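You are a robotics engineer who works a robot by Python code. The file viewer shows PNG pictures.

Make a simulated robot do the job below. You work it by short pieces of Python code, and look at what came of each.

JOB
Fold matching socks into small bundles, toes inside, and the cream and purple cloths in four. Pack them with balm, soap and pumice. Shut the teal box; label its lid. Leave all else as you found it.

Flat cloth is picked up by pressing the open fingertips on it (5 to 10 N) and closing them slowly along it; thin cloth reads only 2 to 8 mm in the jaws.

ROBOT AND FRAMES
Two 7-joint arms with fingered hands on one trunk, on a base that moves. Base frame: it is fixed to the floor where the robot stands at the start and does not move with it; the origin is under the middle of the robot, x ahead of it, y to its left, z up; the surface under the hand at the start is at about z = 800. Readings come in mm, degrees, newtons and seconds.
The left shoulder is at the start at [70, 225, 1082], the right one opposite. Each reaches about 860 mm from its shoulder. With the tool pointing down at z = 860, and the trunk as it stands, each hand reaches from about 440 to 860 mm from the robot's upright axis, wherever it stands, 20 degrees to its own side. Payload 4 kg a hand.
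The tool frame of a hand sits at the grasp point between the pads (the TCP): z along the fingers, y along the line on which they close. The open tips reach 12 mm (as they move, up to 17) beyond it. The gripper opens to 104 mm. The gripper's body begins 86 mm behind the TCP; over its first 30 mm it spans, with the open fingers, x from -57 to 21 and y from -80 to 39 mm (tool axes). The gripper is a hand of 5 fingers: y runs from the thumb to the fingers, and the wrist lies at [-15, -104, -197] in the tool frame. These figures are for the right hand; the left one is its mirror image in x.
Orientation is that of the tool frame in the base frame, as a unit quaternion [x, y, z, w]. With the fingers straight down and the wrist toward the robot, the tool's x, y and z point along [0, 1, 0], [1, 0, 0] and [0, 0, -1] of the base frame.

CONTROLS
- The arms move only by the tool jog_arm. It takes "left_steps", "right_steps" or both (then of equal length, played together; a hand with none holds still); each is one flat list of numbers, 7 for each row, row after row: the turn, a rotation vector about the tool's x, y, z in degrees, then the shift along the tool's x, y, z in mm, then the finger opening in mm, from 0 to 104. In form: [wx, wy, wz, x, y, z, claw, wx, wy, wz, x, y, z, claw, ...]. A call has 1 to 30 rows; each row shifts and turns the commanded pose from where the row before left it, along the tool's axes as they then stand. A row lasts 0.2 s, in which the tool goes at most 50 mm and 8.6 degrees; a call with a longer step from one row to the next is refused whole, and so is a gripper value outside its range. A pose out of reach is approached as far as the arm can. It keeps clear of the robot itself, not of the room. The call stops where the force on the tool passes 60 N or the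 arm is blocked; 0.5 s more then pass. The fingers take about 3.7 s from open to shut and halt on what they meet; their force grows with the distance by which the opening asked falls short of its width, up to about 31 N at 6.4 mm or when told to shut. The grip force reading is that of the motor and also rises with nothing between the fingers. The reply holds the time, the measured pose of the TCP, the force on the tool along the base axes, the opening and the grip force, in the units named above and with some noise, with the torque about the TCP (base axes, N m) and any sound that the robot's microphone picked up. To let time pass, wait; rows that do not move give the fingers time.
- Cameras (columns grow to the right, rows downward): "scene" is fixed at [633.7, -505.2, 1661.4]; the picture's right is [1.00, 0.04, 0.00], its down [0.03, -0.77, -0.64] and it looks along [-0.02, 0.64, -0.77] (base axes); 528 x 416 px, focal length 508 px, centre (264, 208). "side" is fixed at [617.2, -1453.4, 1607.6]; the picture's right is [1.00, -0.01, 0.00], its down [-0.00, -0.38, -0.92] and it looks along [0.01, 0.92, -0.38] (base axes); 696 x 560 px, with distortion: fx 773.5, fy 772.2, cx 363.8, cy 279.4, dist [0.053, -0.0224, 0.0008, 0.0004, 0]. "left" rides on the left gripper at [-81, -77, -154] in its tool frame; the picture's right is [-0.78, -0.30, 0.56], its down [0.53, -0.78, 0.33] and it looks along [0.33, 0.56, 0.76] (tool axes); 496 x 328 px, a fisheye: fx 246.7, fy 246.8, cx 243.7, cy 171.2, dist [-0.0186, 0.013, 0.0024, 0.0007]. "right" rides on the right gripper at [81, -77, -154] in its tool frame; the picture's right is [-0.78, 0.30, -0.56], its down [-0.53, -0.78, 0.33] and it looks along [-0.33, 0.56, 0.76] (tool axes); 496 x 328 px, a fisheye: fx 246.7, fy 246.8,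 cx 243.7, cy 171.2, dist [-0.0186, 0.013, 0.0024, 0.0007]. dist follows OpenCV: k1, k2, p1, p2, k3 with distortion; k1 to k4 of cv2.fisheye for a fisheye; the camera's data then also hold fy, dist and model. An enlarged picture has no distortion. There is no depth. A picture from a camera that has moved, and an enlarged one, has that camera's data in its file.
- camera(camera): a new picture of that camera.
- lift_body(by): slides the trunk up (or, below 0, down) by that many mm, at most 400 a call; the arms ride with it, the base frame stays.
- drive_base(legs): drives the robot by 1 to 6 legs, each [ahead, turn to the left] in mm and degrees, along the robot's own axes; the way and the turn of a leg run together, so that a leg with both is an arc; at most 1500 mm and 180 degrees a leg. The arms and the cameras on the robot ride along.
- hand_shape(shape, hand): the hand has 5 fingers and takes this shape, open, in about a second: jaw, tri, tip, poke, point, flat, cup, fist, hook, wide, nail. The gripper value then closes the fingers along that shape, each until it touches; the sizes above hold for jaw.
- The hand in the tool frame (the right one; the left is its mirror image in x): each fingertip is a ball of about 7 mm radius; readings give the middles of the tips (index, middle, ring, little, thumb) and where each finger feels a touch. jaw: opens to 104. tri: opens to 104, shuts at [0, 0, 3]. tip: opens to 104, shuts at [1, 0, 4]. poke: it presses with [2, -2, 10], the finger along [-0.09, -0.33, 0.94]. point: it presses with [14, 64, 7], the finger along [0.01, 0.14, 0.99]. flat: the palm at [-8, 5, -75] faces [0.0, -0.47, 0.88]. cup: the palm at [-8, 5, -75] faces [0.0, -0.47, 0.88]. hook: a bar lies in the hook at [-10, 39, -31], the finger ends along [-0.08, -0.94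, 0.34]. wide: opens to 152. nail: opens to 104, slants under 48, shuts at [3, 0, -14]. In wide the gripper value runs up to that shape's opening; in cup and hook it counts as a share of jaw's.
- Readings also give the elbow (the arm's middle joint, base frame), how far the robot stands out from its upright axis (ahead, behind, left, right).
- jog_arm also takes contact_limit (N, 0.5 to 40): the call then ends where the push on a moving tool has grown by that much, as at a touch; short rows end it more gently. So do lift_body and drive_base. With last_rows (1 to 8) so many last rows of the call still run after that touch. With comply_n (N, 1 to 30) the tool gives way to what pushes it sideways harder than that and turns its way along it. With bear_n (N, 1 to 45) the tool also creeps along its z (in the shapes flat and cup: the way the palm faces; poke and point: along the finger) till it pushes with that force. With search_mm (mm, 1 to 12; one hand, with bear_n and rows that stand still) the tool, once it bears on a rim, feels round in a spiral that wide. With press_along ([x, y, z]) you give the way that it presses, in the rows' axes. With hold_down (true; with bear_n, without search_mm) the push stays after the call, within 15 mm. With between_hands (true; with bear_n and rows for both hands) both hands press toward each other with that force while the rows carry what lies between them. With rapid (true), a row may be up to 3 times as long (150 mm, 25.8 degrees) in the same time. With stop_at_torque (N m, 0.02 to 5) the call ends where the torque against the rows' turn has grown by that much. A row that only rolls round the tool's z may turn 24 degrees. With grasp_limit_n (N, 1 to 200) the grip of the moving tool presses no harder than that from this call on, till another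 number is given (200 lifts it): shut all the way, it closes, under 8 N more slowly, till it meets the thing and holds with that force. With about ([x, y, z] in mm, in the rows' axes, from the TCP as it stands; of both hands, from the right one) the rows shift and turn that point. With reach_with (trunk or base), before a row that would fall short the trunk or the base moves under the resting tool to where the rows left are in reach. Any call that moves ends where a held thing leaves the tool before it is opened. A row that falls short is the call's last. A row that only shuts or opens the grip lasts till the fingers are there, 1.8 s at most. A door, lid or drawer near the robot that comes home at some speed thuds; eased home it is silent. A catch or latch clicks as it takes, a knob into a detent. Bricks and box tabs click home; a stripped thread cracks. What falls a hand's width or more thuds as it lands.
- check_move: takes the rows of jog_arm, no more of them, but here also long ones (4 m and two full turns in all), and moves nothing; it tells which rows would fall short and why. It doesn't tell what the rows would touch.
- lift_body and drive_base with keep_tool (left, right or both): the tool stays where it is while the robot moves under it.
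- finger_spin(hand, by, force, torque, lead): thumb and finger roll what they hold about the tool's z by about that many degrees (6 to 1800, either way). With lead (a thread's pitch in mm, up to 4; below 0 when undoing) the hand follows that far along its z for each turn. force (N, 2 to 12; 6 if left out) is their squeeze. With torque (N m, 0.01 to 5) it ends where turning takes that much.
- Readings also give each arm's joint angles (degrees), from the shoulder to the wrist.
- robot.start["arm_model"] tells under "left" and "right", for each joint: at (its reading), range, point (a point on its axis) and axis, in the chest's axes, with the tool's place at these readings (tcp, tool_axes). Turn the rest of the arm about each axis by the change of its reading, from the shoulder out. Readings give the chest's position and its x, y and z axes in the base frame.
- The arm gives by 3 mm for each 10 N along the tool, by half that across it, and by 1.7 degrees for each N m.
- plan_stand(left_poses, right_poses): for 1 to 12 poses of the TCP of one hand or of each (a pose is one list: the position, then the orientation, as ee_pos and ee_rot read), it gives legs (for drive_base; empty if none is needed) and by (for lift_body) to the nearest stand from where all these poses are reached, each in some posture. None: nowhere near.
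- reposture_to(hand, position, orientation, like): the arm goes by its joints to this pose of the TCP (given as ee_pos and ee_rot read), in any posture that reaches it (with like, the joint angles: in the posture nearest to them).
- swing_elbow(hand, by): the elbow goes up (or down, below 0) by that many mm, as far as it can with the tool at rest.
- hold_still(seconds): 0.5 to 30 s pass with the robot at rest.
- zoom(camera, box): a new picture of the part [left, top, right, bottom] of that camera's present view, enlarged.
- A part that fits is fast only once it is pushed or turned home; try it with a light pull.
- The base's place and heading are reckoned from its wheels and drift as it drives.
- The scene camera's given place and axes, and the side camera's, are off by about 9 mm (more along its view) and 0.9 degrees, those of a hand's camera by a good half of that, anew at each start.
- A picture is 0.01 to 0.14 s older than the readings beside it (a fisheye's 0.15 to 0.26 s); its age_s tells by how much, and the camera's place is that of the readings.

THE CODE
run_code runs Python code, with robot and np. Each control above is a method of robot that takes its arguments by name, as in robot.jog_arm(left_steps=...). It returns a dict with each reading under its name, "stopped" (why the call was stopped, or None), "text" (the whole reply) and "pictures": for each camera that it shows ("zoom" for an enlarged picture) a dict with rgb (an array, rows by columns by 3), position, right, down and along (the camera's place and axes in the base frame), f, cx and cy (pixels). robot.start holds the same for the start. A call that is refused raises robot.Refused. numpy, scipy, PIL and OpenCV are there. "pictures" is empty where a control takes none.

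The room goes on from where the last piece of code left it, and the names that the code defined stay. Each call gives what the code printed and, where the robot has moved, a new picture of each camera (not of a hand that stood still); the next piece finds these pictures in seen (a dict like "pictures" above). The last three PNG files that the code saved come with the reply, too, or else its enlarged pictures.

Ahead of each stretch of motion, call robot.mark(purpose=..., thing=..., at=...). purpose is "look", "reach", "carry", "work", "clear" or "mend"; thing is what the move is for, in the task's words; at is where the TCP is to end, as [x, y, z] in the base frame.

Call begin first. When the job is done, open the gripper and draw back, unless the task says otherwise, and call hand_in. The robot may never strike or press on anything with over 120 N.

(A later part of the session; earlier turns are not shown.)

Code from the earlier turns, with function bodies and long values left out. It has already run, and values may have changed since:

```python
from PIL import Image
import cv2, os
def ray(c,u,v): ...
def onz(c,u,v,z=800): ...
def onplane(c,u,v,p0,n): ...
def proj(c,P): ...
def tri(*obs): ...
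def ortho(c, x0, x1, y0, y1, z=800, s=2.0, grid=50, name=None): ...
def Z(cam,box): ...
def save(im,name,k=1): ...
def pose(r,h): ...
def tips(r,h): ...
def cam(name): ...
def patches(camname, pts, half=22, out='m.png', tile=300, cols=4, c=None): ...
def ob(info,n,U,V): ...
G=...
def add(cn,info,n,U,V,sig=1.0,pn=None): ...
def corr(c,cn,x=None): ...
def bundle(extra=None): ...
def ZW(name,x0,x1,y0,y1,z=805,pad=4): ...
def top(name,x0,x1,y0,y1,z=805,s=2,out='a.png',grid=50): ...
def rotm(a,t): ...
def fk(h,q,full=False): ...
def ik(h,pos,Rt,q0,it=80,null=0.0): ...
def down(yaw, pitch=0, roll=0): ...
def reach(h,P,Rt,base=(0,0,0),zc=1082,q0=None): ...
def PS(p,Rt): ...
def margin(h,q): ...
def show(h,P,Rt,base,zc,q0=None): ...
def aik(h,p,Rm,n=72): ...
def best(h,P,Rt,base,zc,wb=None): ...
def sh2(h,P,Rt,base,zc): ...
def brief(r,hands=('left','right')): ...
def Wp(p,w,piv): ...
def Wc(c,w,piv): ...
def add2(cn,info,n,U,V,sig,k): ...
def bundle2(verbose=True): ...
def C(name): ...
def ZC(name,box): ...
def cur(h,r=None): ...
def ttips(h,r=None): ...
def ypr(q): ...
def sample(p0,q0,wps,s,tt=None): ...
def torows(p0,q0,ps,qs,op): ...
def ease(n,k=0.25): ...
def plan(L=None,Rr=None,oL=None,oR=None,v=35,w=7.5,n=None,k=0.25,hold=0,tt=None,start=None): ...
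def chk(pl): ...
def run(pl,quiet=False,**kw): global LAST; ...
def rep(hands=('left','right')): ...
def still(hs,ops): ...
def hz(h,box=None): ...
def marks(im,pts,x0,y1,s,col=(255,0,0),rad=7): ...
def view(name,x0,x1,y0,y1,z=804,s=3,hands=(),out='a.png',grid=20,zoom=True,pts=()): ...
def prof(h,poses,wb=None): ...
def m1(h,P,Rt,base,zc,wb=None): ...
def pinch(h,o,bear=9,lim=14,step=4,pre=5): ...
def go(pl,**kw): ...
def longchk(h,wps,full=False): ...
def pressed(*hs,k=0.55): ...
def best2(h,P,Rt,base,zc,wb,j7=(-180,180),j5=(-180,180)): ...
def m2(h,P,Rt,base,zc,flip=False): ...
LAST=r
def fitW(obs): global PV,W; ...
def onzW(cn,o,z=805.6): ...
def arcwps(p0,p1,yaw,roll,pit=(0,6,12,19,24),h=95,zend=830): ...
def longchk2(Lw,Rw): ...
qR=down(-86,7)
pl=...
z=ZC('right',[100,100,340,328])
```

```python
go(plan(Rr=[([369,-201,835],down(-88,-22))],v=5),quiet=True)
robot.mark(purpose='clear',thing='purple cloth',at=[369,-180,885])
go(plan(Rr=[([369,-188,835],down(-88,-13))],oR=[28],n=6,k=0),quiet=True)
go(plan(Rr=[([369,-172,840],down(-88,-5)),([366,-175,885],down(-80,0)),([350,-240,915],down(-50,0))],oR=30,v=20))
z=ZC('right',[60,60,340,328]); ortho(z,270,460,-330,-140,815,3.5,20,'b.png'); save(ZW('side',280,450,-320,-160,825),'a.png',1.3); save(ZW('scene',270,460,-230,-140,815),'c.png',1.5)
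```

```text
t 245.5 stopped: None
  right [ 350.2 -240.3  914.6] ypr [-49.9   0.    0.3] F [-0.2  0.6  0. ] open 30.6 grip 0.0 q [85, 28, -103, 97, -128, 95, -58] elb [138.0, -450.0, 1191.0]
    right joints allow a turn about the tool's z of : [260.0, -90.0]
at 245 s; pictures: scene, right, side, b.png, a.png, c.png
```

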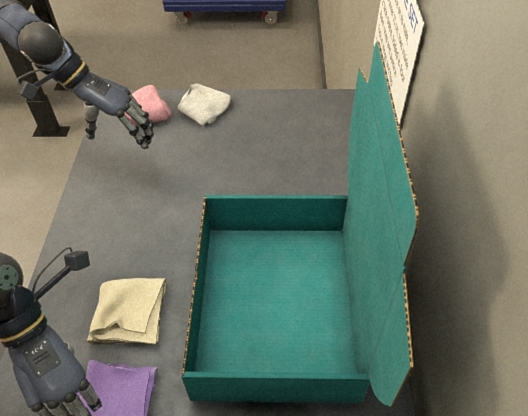

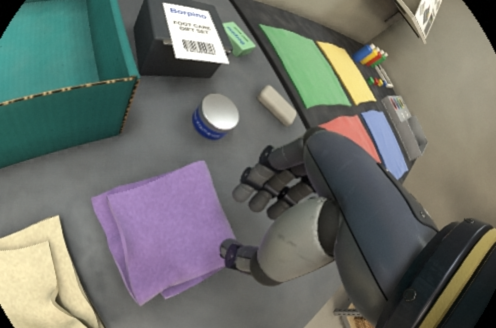

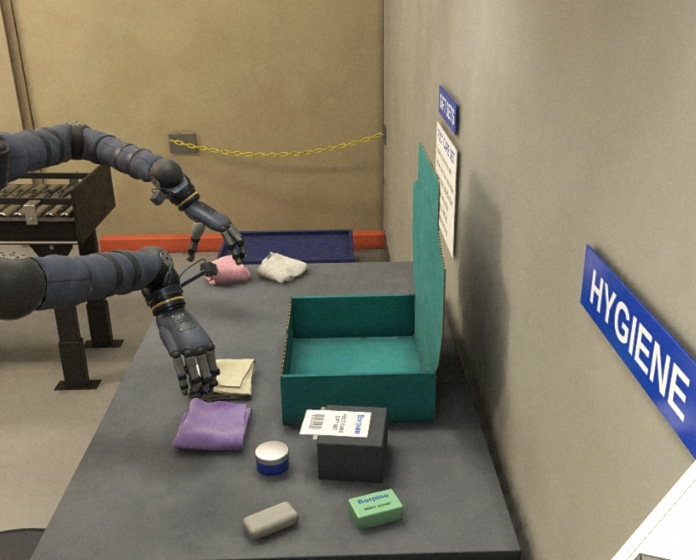

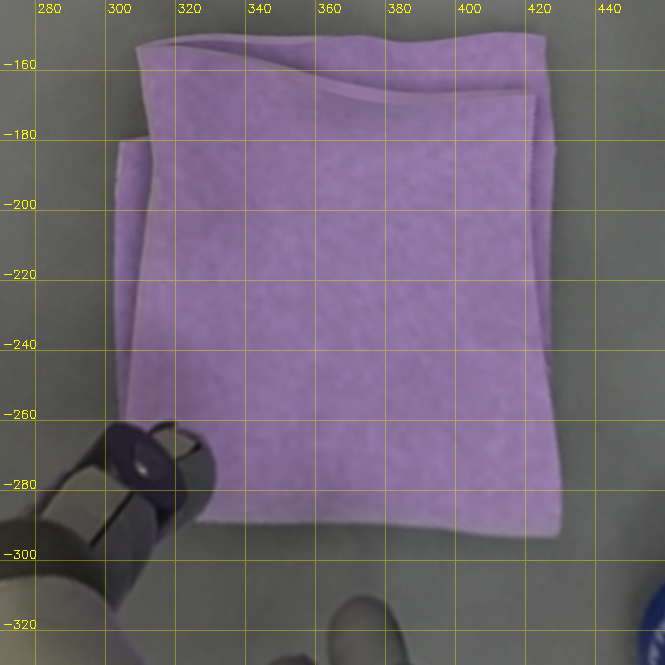

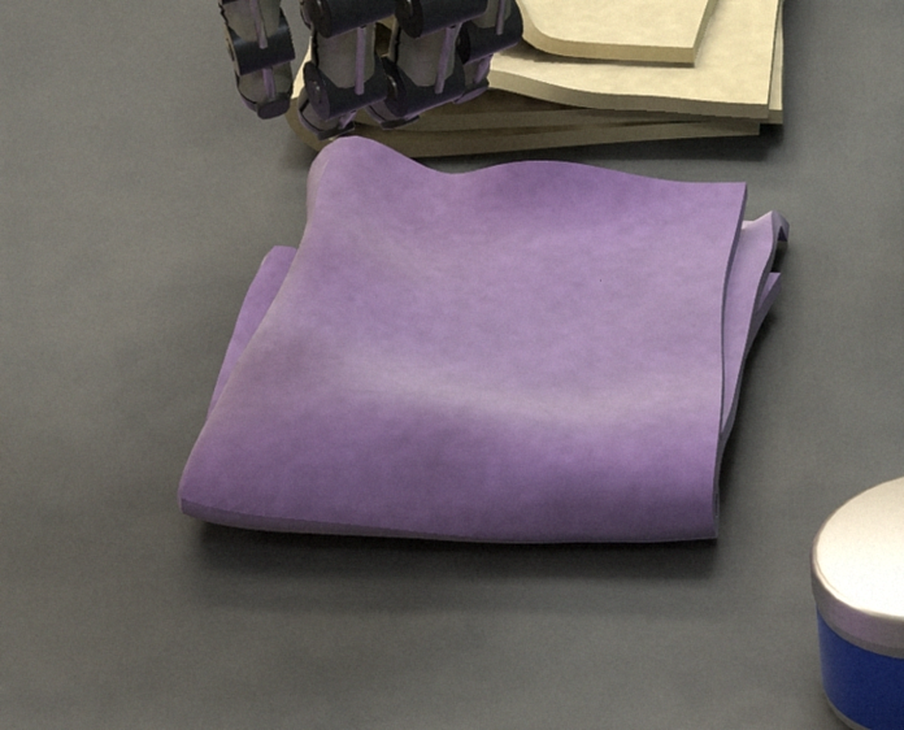

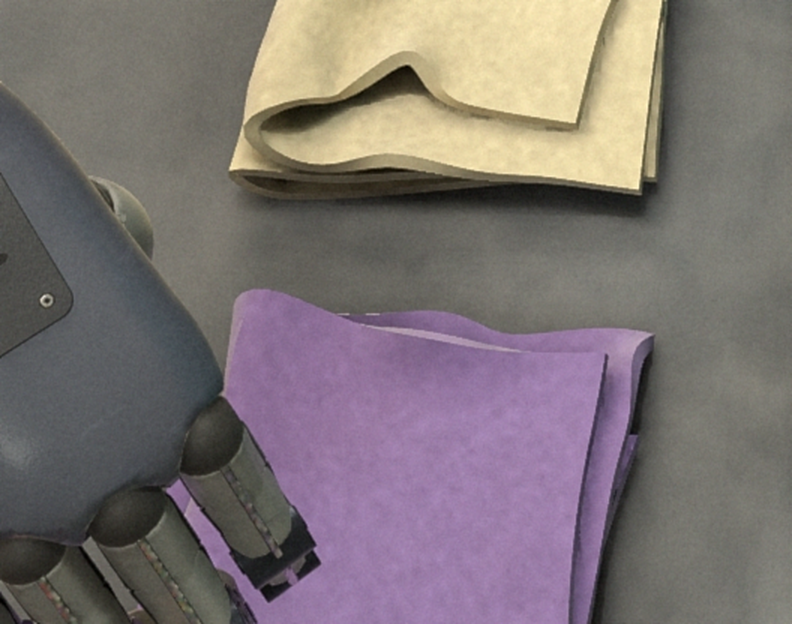

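```python
robot.mark(purpose='reach',thing='purple cloth, to pack it',at=[372,-272,818])
r=robot.drive_base(legs=[[103,33.3],[97,-31.4]],keep_tool='right'); LAST=r; rep(); print(r['robot x, y, heading'],r['chest position'])
G['flb']=[484.4,161.7,802.5]
Ia=patches('right',{k:G[k] for k in ['frt','frb','labA','labB']},out='t1.png',half=24,c=C('right'))
Ib=patches('left',{k:G[k] for k in ['flt','flb','ibBL','hL']},out='t2.png',half=24,c=C('left'))
save(np.vstack([np.array(Image.open('t1.png')),np.array(Image.open('t2.png'))]),'a.png'); os.remove('t1.png'); os.remove('t2.png')
```

```text
t 255.5 stopped: None
  left [481.8 329.8 960.9] ypr [-8.7 -0.1  0.3] F [ 0.7  0.6 -0.1] open 101.5 grip 0.1 q [74, 78, -84, 115, 61, -51, 37] elb [123.0, 520.0, 1199.0]
  right [ 350.7 -239.8  914.6] ypr [-49.8   0.1   0.5] F [-0.4 -1.9 -1. ] open 30.6 grip 0.1 q [80, 49, -108, 140, -135, 109, -37] elb [271.0, -483.0, 1177.0]
[-28.2, -24.4, 0.5] [-29.5, -24.5, 1221.5]
at 256 s; pictures: scene, left, side, a.png
```

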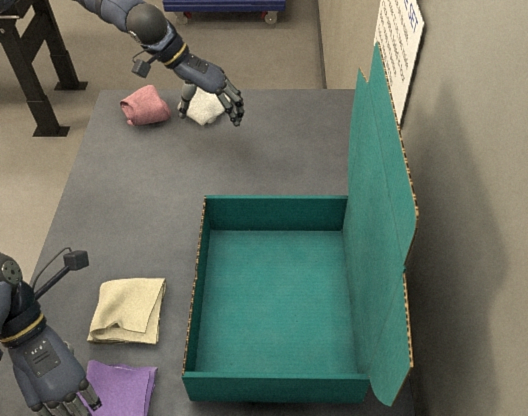

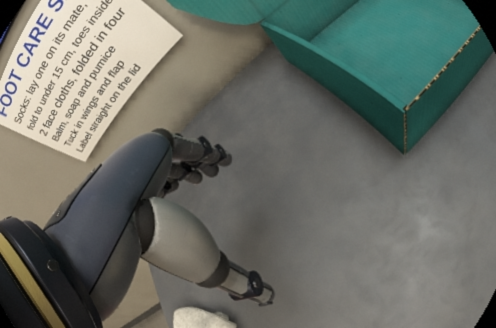

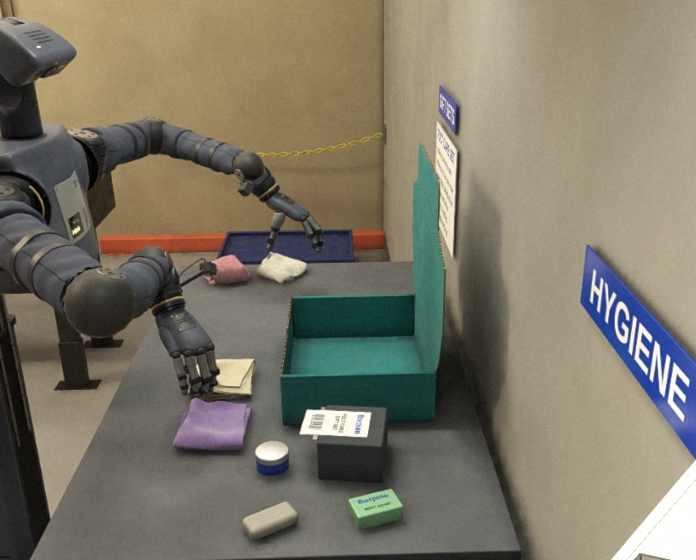

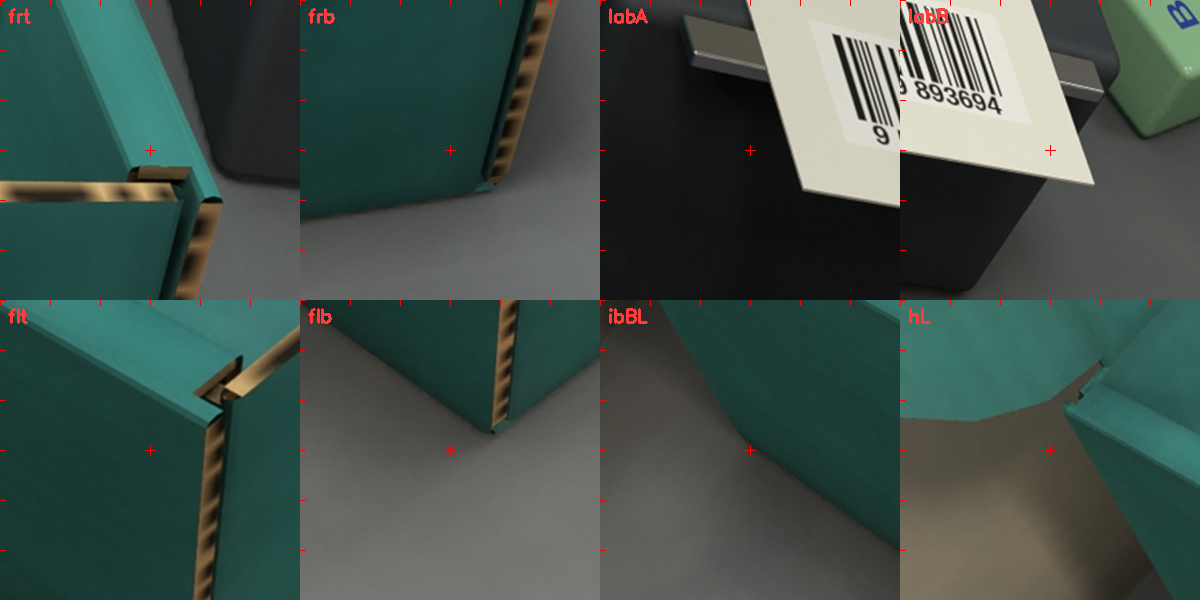

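```python
fitW([('right',ob(Ia,'frt',222,202),G['frt']),('right',ob(Ia,'frb',503,184),G['frb']),('right',ob(Ia,'labA',803,189),G['labA']),('right',ob(Ia,'labB',1093,183),G['labB']),
      ('left',ob(Ib,'flt',208,124),G['flt']),('left',ob(Ib,'flb',492,130),G['flb'])])
rep()
view('right',270,460,-330,-140,z=815,s=3.5,zoom=False,out='a.png')
longchk('right',[([372,-272,870],down(-90,8)),([372,-272,818],down(-90,8)),([372,-262,950],down(-90,0)),([430,-200,1060],down(-50,0)),([545,-105,1030],down(0,0)),([545,-105,930],down(0,0)),([625,-105,825],down(0,0))])
```

```text
W [3.91, 8.45, 0.12] res [0.9 0.5 0.5 0.3 0.3 1.8]
t 255.5 stopped: None
  left [484.2 329.3 960.9] ypr [-9.1 -0.1  0.3] F [ 0.7  0.6 -0.1] open 101.5 grip 0.1 q [74, 78, -84, 115, 61, -51, 37] elb [123.0, 520.0, 1199.0]
  right [ 348.6 -239.3  914.6] ypr [-50.3   0.1   0.5] F [-0.4 -1.9 -1. ] open 30.6 grip 0.1 q [80, 49, -108, 140, -135, 109, -37] elb [271.0, -483.0, 1177.0]
right every row is in reach
at 256 s; pictures: scene, side, a.png
```

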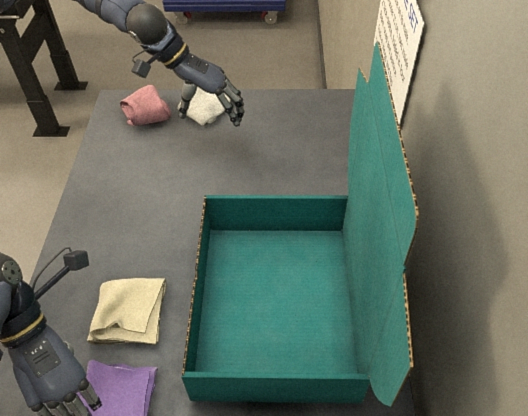

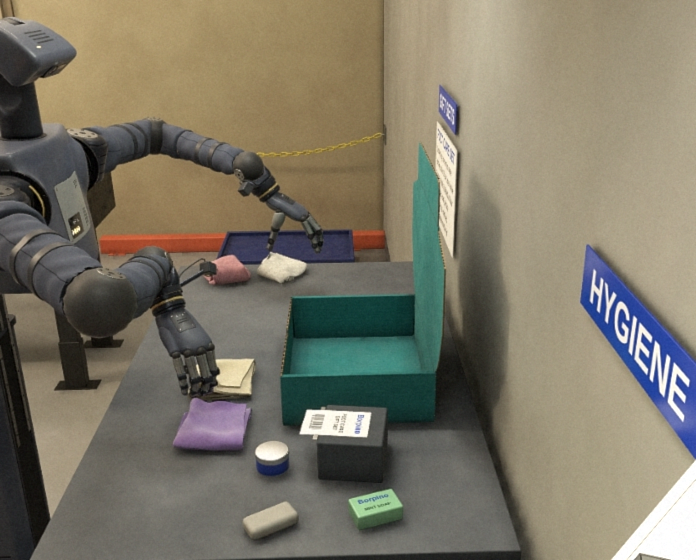

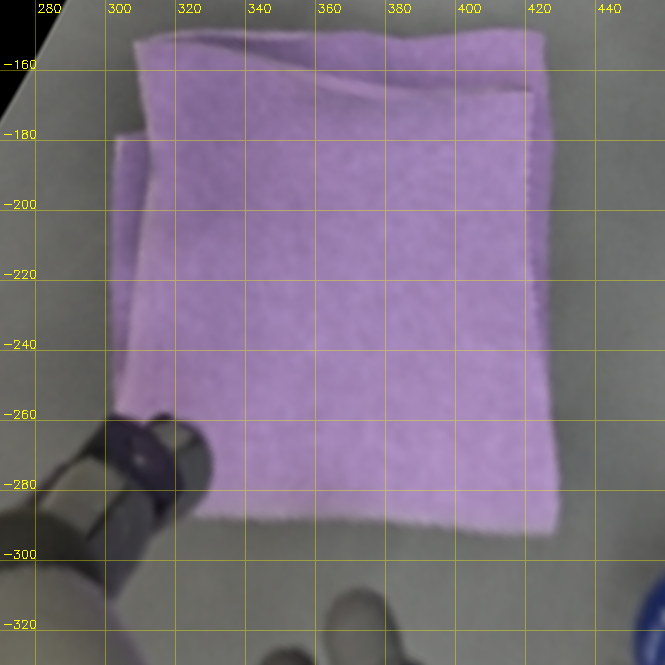

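```python
qR=down(-91,9)
go(plan(Rr=[([368,-268,865],down(-85,7)),([372,-272,820],qR)],oR=45,v=20),quiet=True)
pinch('right',45,bear=8,pre=4); print(LAST['right_fingertips'])
save(ZW('side',280,450,-320,-160,825),'b.png',1.3); save(ZC('right',[60,100,340,328]),'c.png',2)
```

```text
t 261.8 stopped: None
  right [ 372.6 -269.8  818.1] ypr [-90.7   9.1   0.4] F [-2.1  0.1  8.6] open 17.6 grip 14.3 q [73, 48, -108, 117, -122, 96, -12] elb [266.0, -481.0, 1148.0]
    left_mean force : [0.07, 1.11, -0.21]
    right_mean force : [-1.87, -0.01, 7.07]
    right joints allow a turn about the tool's z of : [210.0, -60.0]
[[6.1, 14.1, 3.2], [-10.8, 14.9, 3.1], [-28.4, 11.9, 0.4], [-43.7, 14.4, -12.4], [0.5, -9.6, 0.6]]
at 262 s; pictures: scene, right, side, b.png, c.png
```

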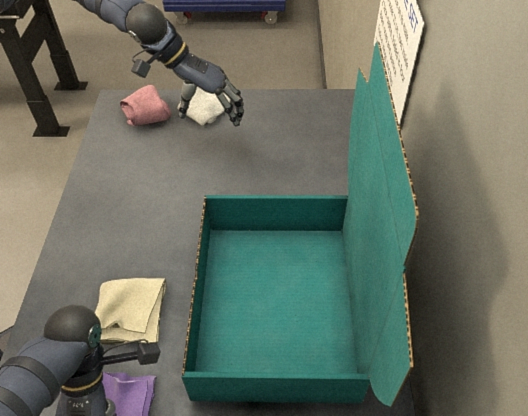

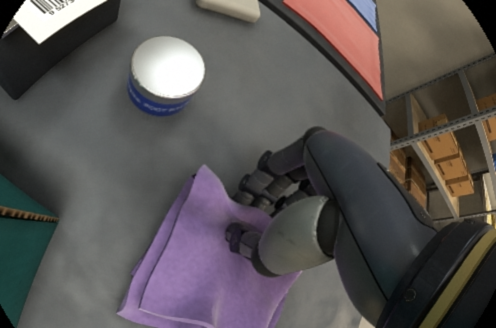

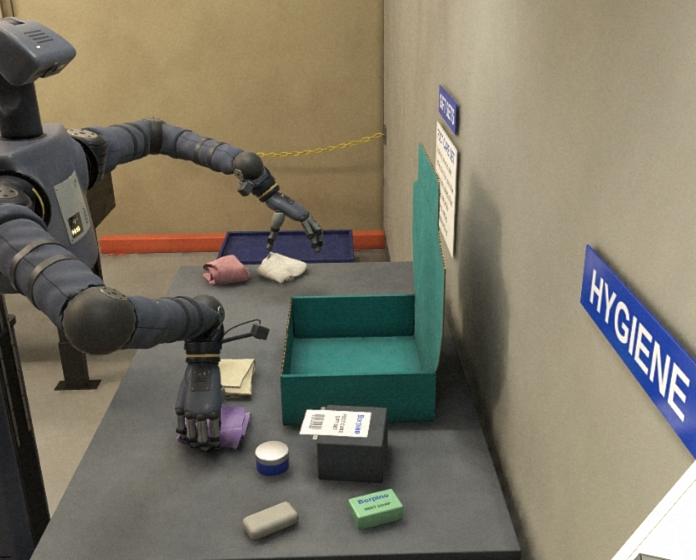

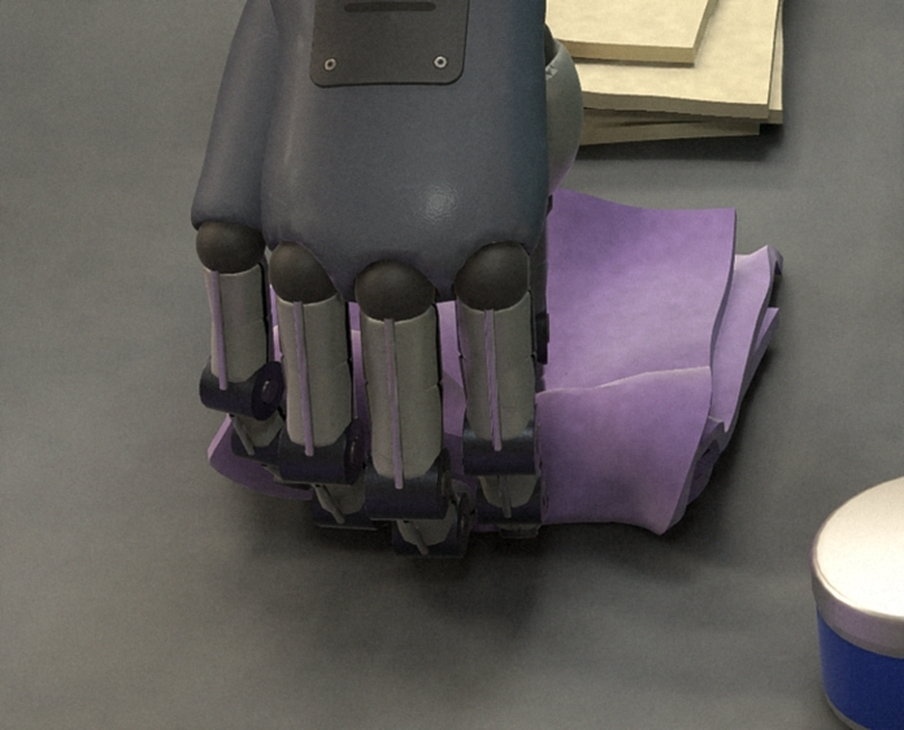

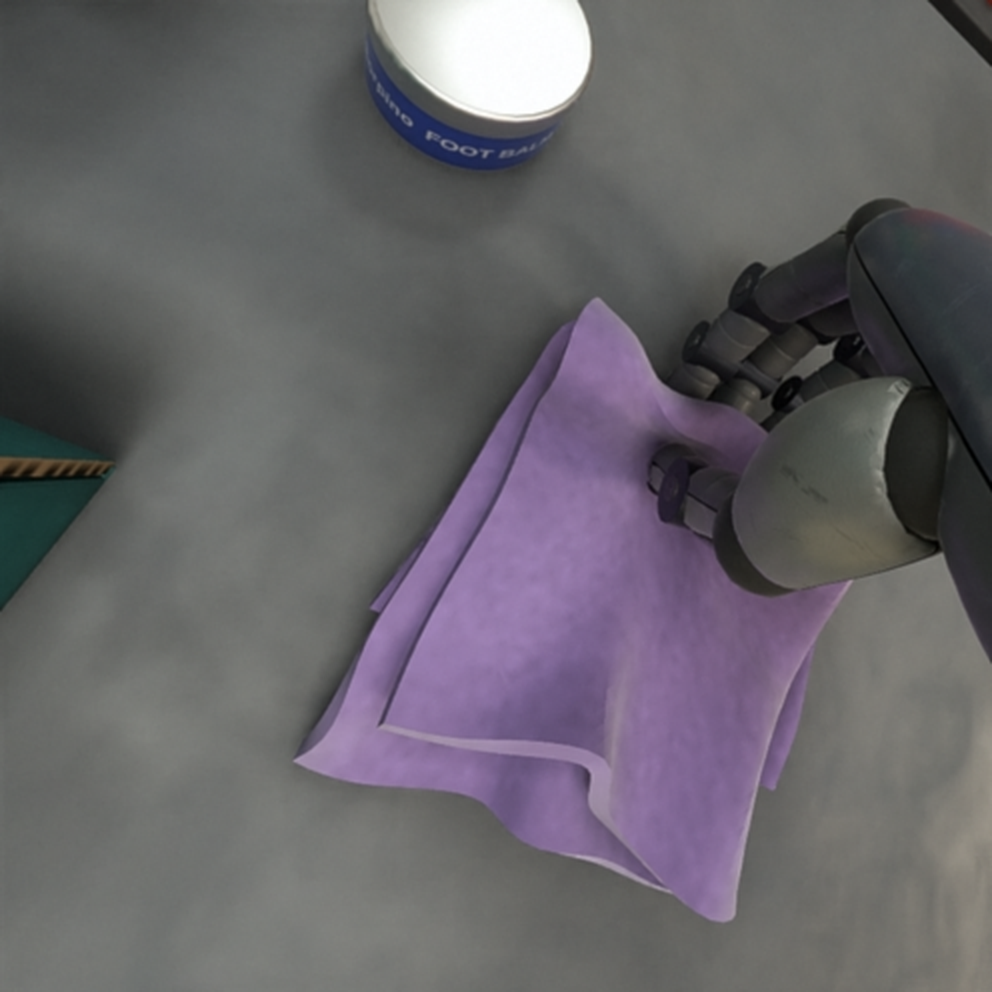

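```python
robot.mark(purpose='carry',thing='purple cloth',at=[625,-105,825])
go(plan(Rr=[([373,-255,875],down(-90,5)),([385,-225,965],down(-75,8))],v=20,start=pressed('right')))
save(ZW('side',280,470,-320,-160,900),'b.png',1.3); save(ZC('left',[420,0,496,90]),'a.png',2)
```

```text
t 264.1 stopped: None
  right [ 385.8 -226.2  966.6] ypr [-75.2   8.1  -0.6] F [-0.4 -1.1 -2.2] open 15.1 grip 14.6 q [99, 44, -109, 127, -103, 103, -22] elb [293.0, -462.0, 1254.0]
    right joints allow a turn about the tool's z of : [230.0, -120.0]
at 265 s; pictures: scene, right, side, b.png, a.png
```

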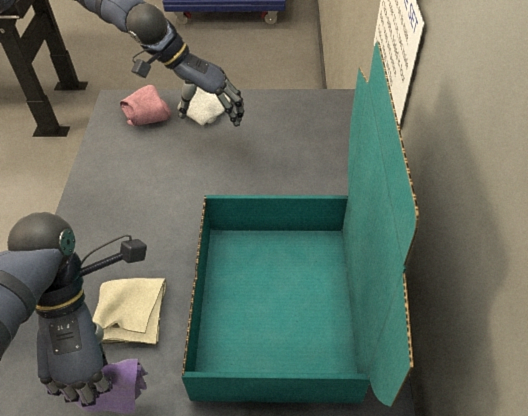

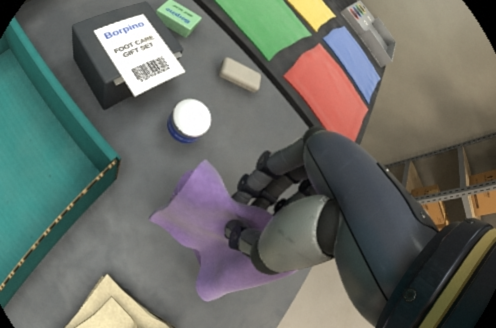

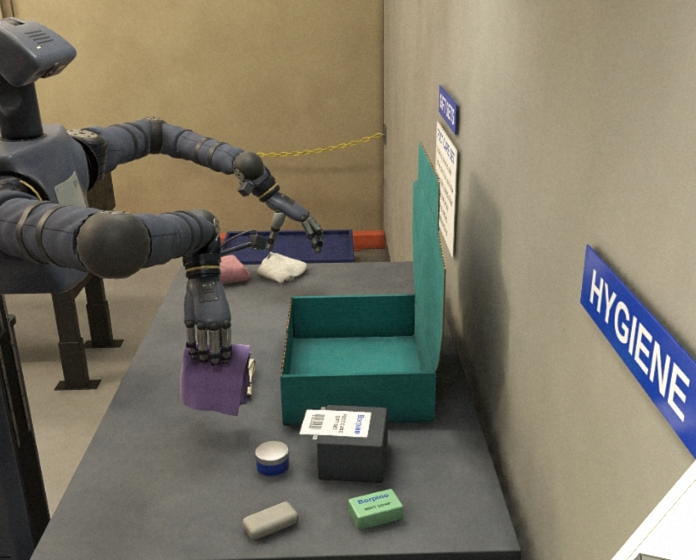

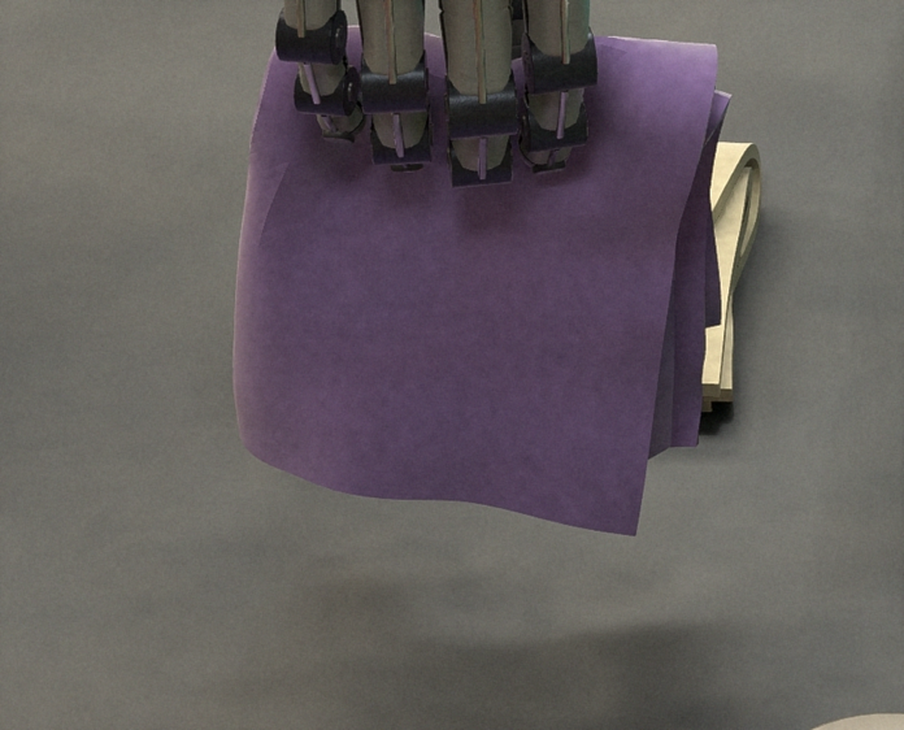

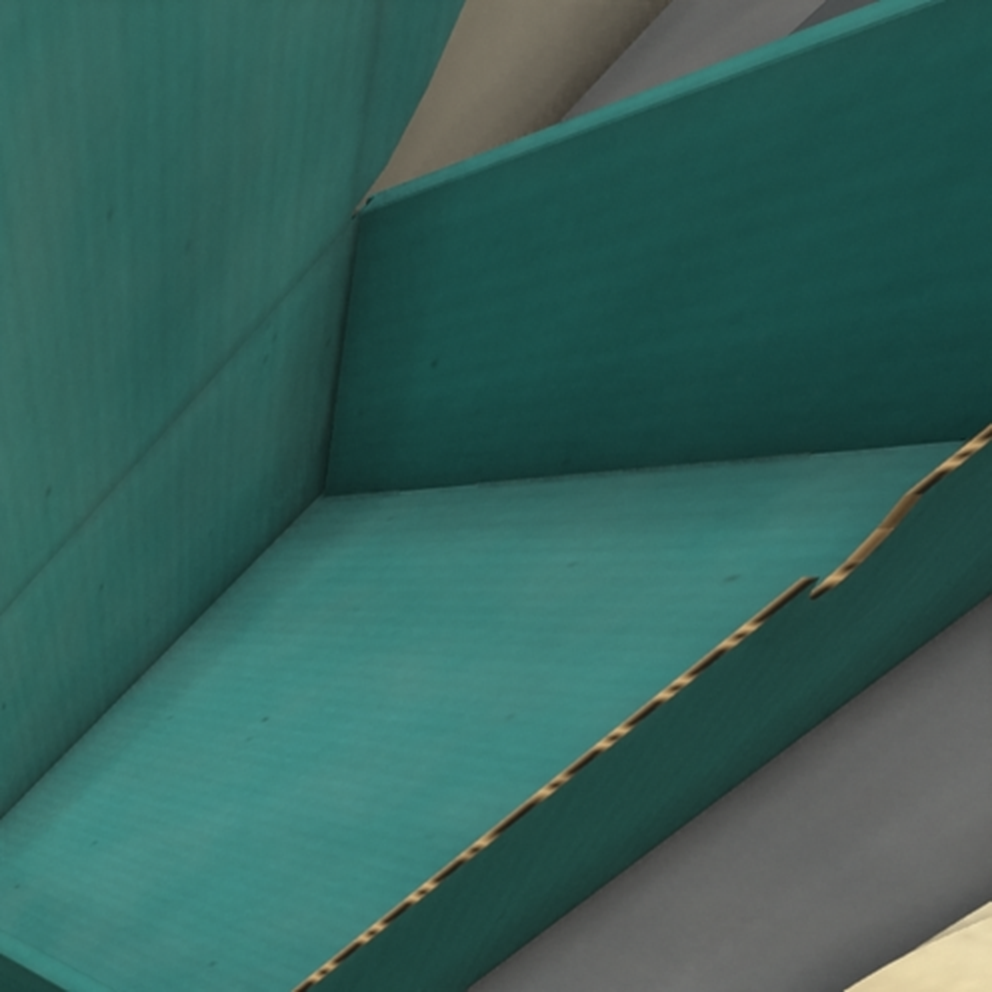

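```python
go(plan(Rr=[([420,-185,1025],down(-50,12)),([520,-115,1035],down(-10,18)),([590,-100,1000],down(1,20)),([598,-100,925],down(1,20))],v=28))
save(ZW('scene',480,700,-190,0,850),'a.png',1.8); save(ZC('right',[60,100,340,328]),'c.png',2); save(ZC('left',[380,0,496,130]),'b.png',2)
```

```text
t 271.5 stopped: None
  right [ 599.2 -100.9  924.7] ypr [ 0.8 19.8 -0.1] F [0.3 0.1 2. ] open 12.6 grip 14.0 q [88, 21, -101, 72, -102, 68, -126] elb [357.0, -349.0, 1208.0]
    right joints allow a turn about the tool's z of : [70.0, -30.0]
at 272 s; pictures: scene, right, side, a.png, c.png, b.png
```

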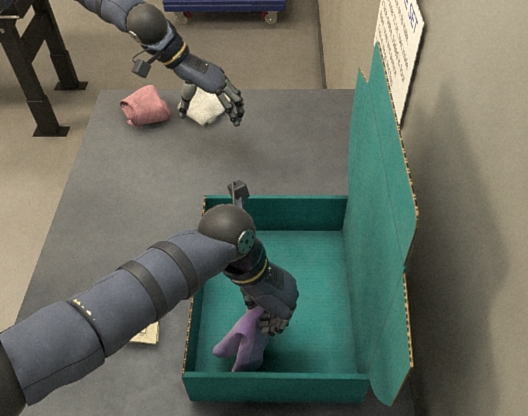

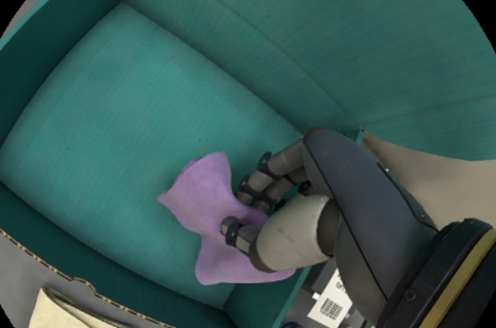

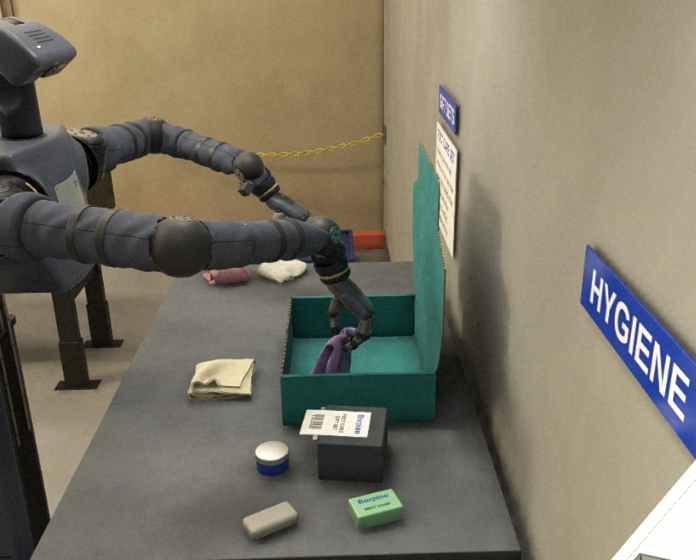

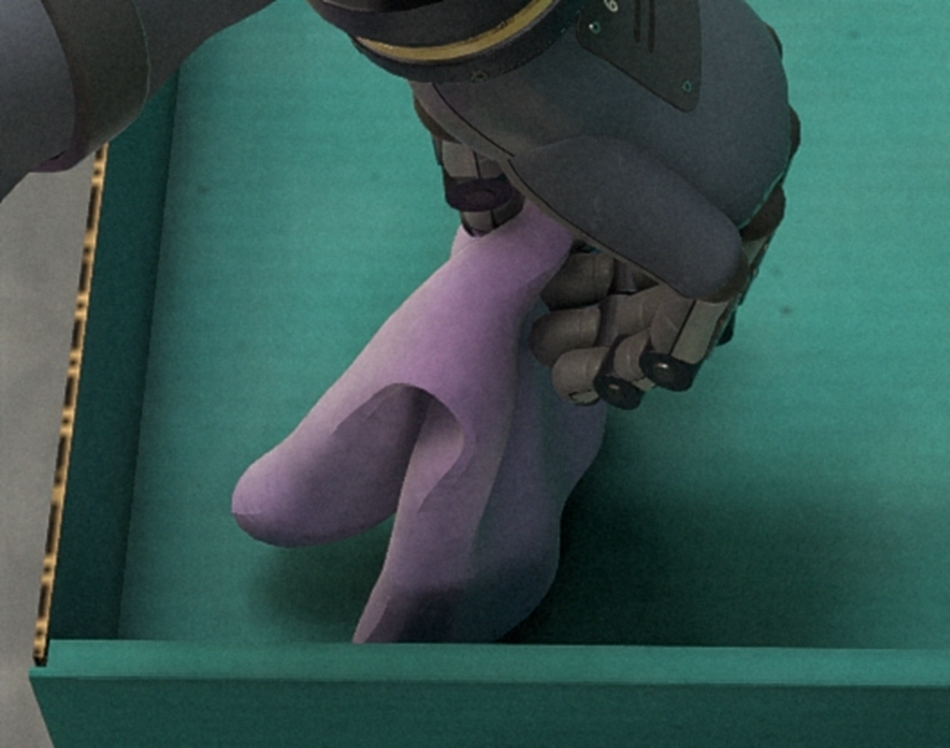

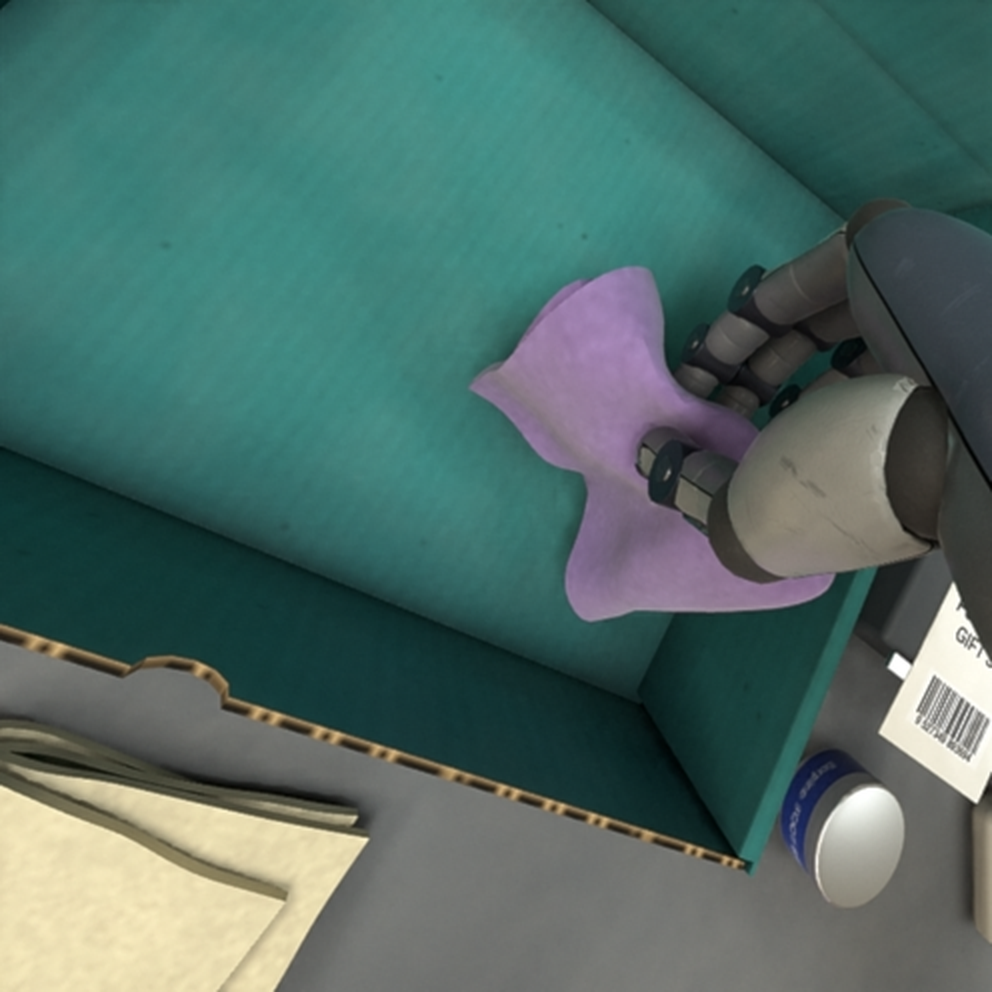

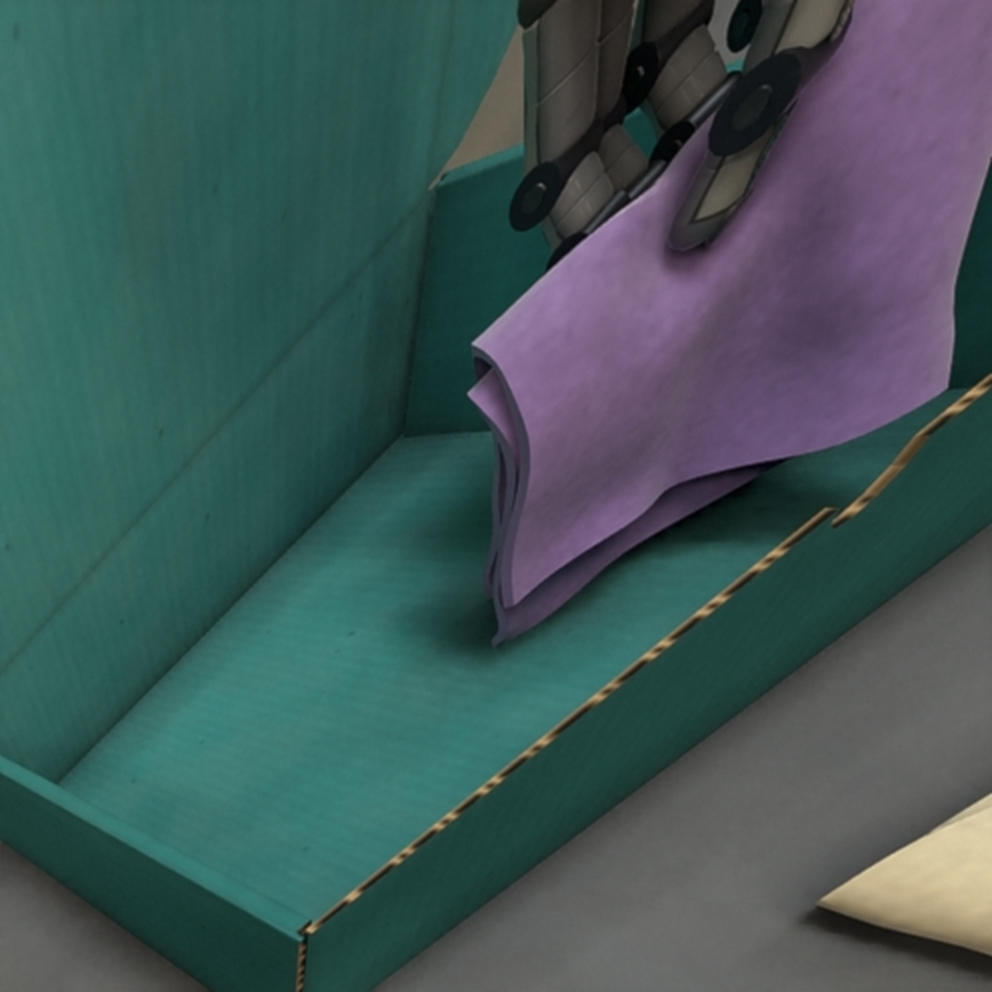

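```python
go(plan(Rr=[([578,-99,902],down(1,28)),([596,-99,880],down(1,26)),([618,-99,850],down(1,20)),([630,-99,826],down(1,12))],v=10))
save(ZW('scene',480,700,-190,0,830),'a.png',1.8); save(ZC('left',[380,0,496,130]),'b.png',2); view('right',470,700,-210,0,z=818,s=3,zoom=False,out='c.png');
```

```text
t 276.0 stopped: None
  right [629.5 -98.5 827.6] ypr [ 1.  12.3  0.2] F [-0.9 -0.7  5. ] open 10.4 grip 14.7 q [79, 17, -105, 63, -113, 53, -122] elb [356.0, -325.0, 1155.0]
    right joints allow a turn about the tool's z of : [60.0, -30.0]
at 276 s; pictures: scene, right, side, a.png, b.png, c.png
```

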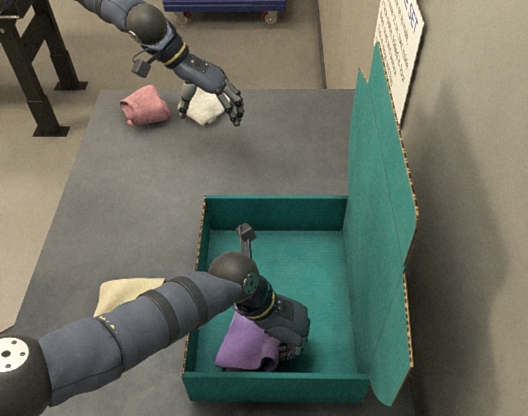

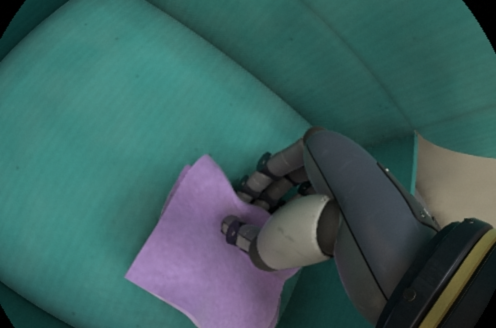

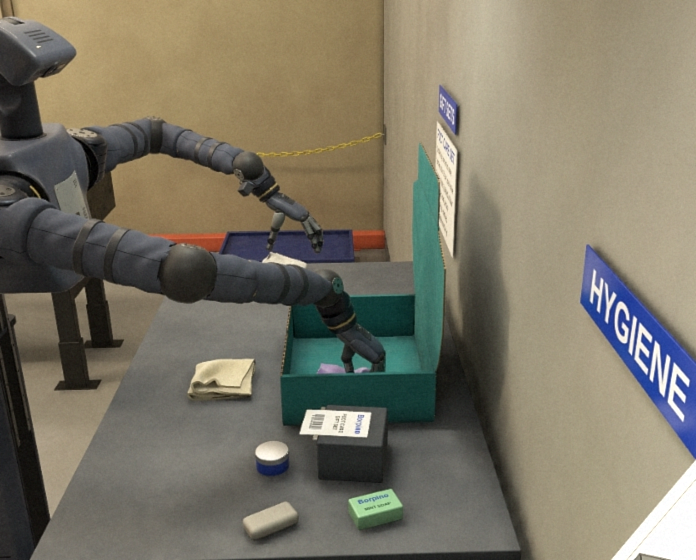

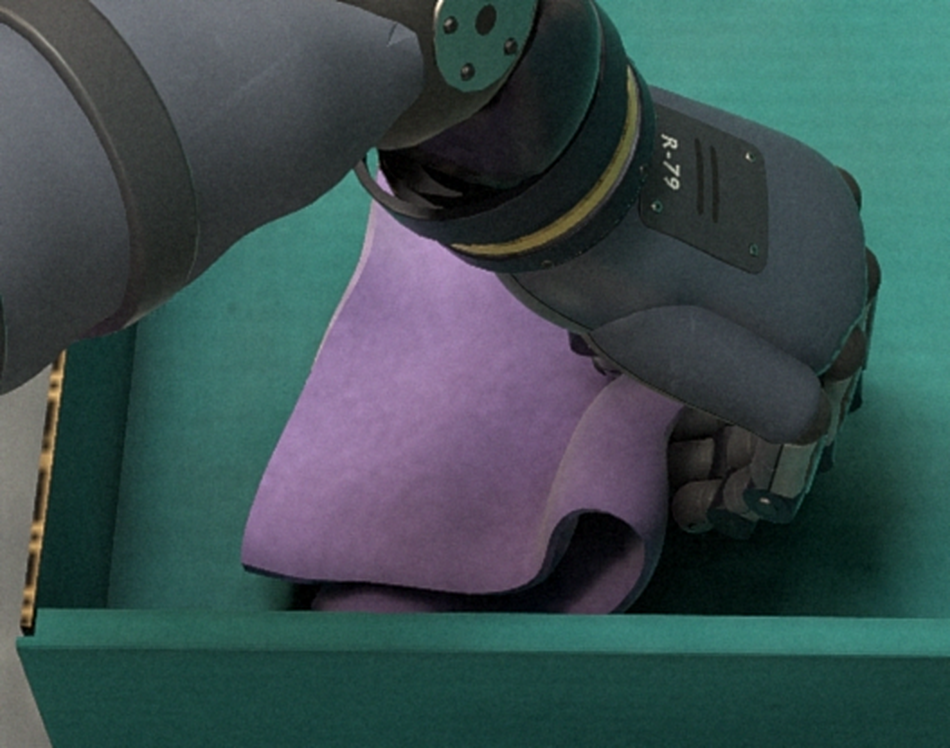

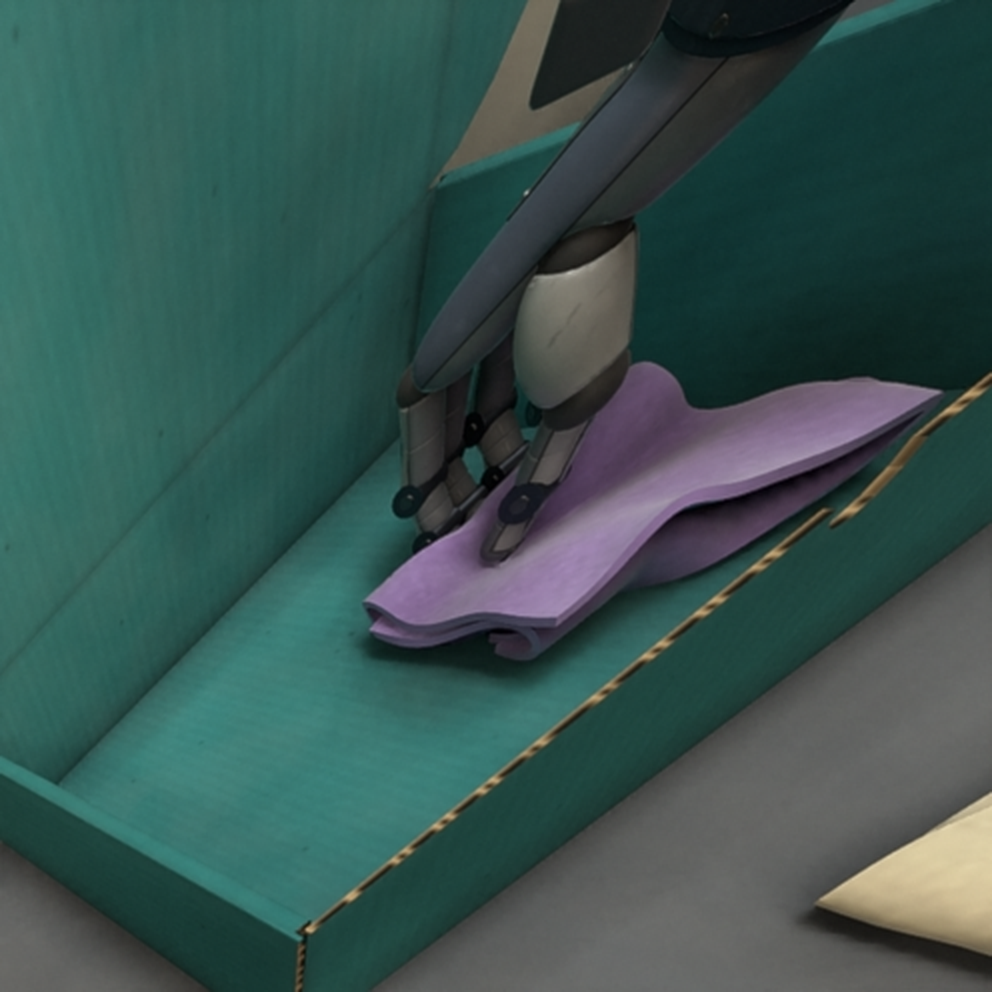

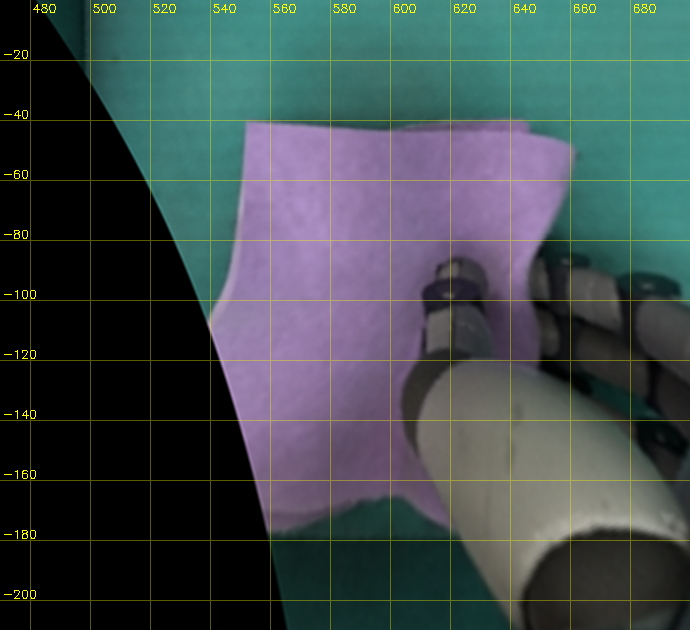

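```python
robot.mark(purpose='mend',thing='purple cloth',at=[650,-99,828])
go(plan(Rr=[([628,-99,880],down(1,24)),([605,-99,925],down(1,36)),([585,-99,940],down(1,44))],v=18,start=pressed('right')))
save(ZW('scene',480,700,-190,0,860),'a.png',1.8); save(ZC('left',[380,0,496,130]),'b.png',2)
```

```text
t 278.6 stopped: None
  right [585.  -98.9 941.1] ypr [ 1.1 43.7  0.1] F [1.9 0.1 0.4] open 9.4 grip 14.0 q [86, 7, -96, 39, -84, 88, -149] elb [371.0, -269.0, 1195.0]
    right joints allow a turn about the tool's z of : [30.0, -20.0]
at 279 s; pictures: scene, right, side, a.png, b.png
```

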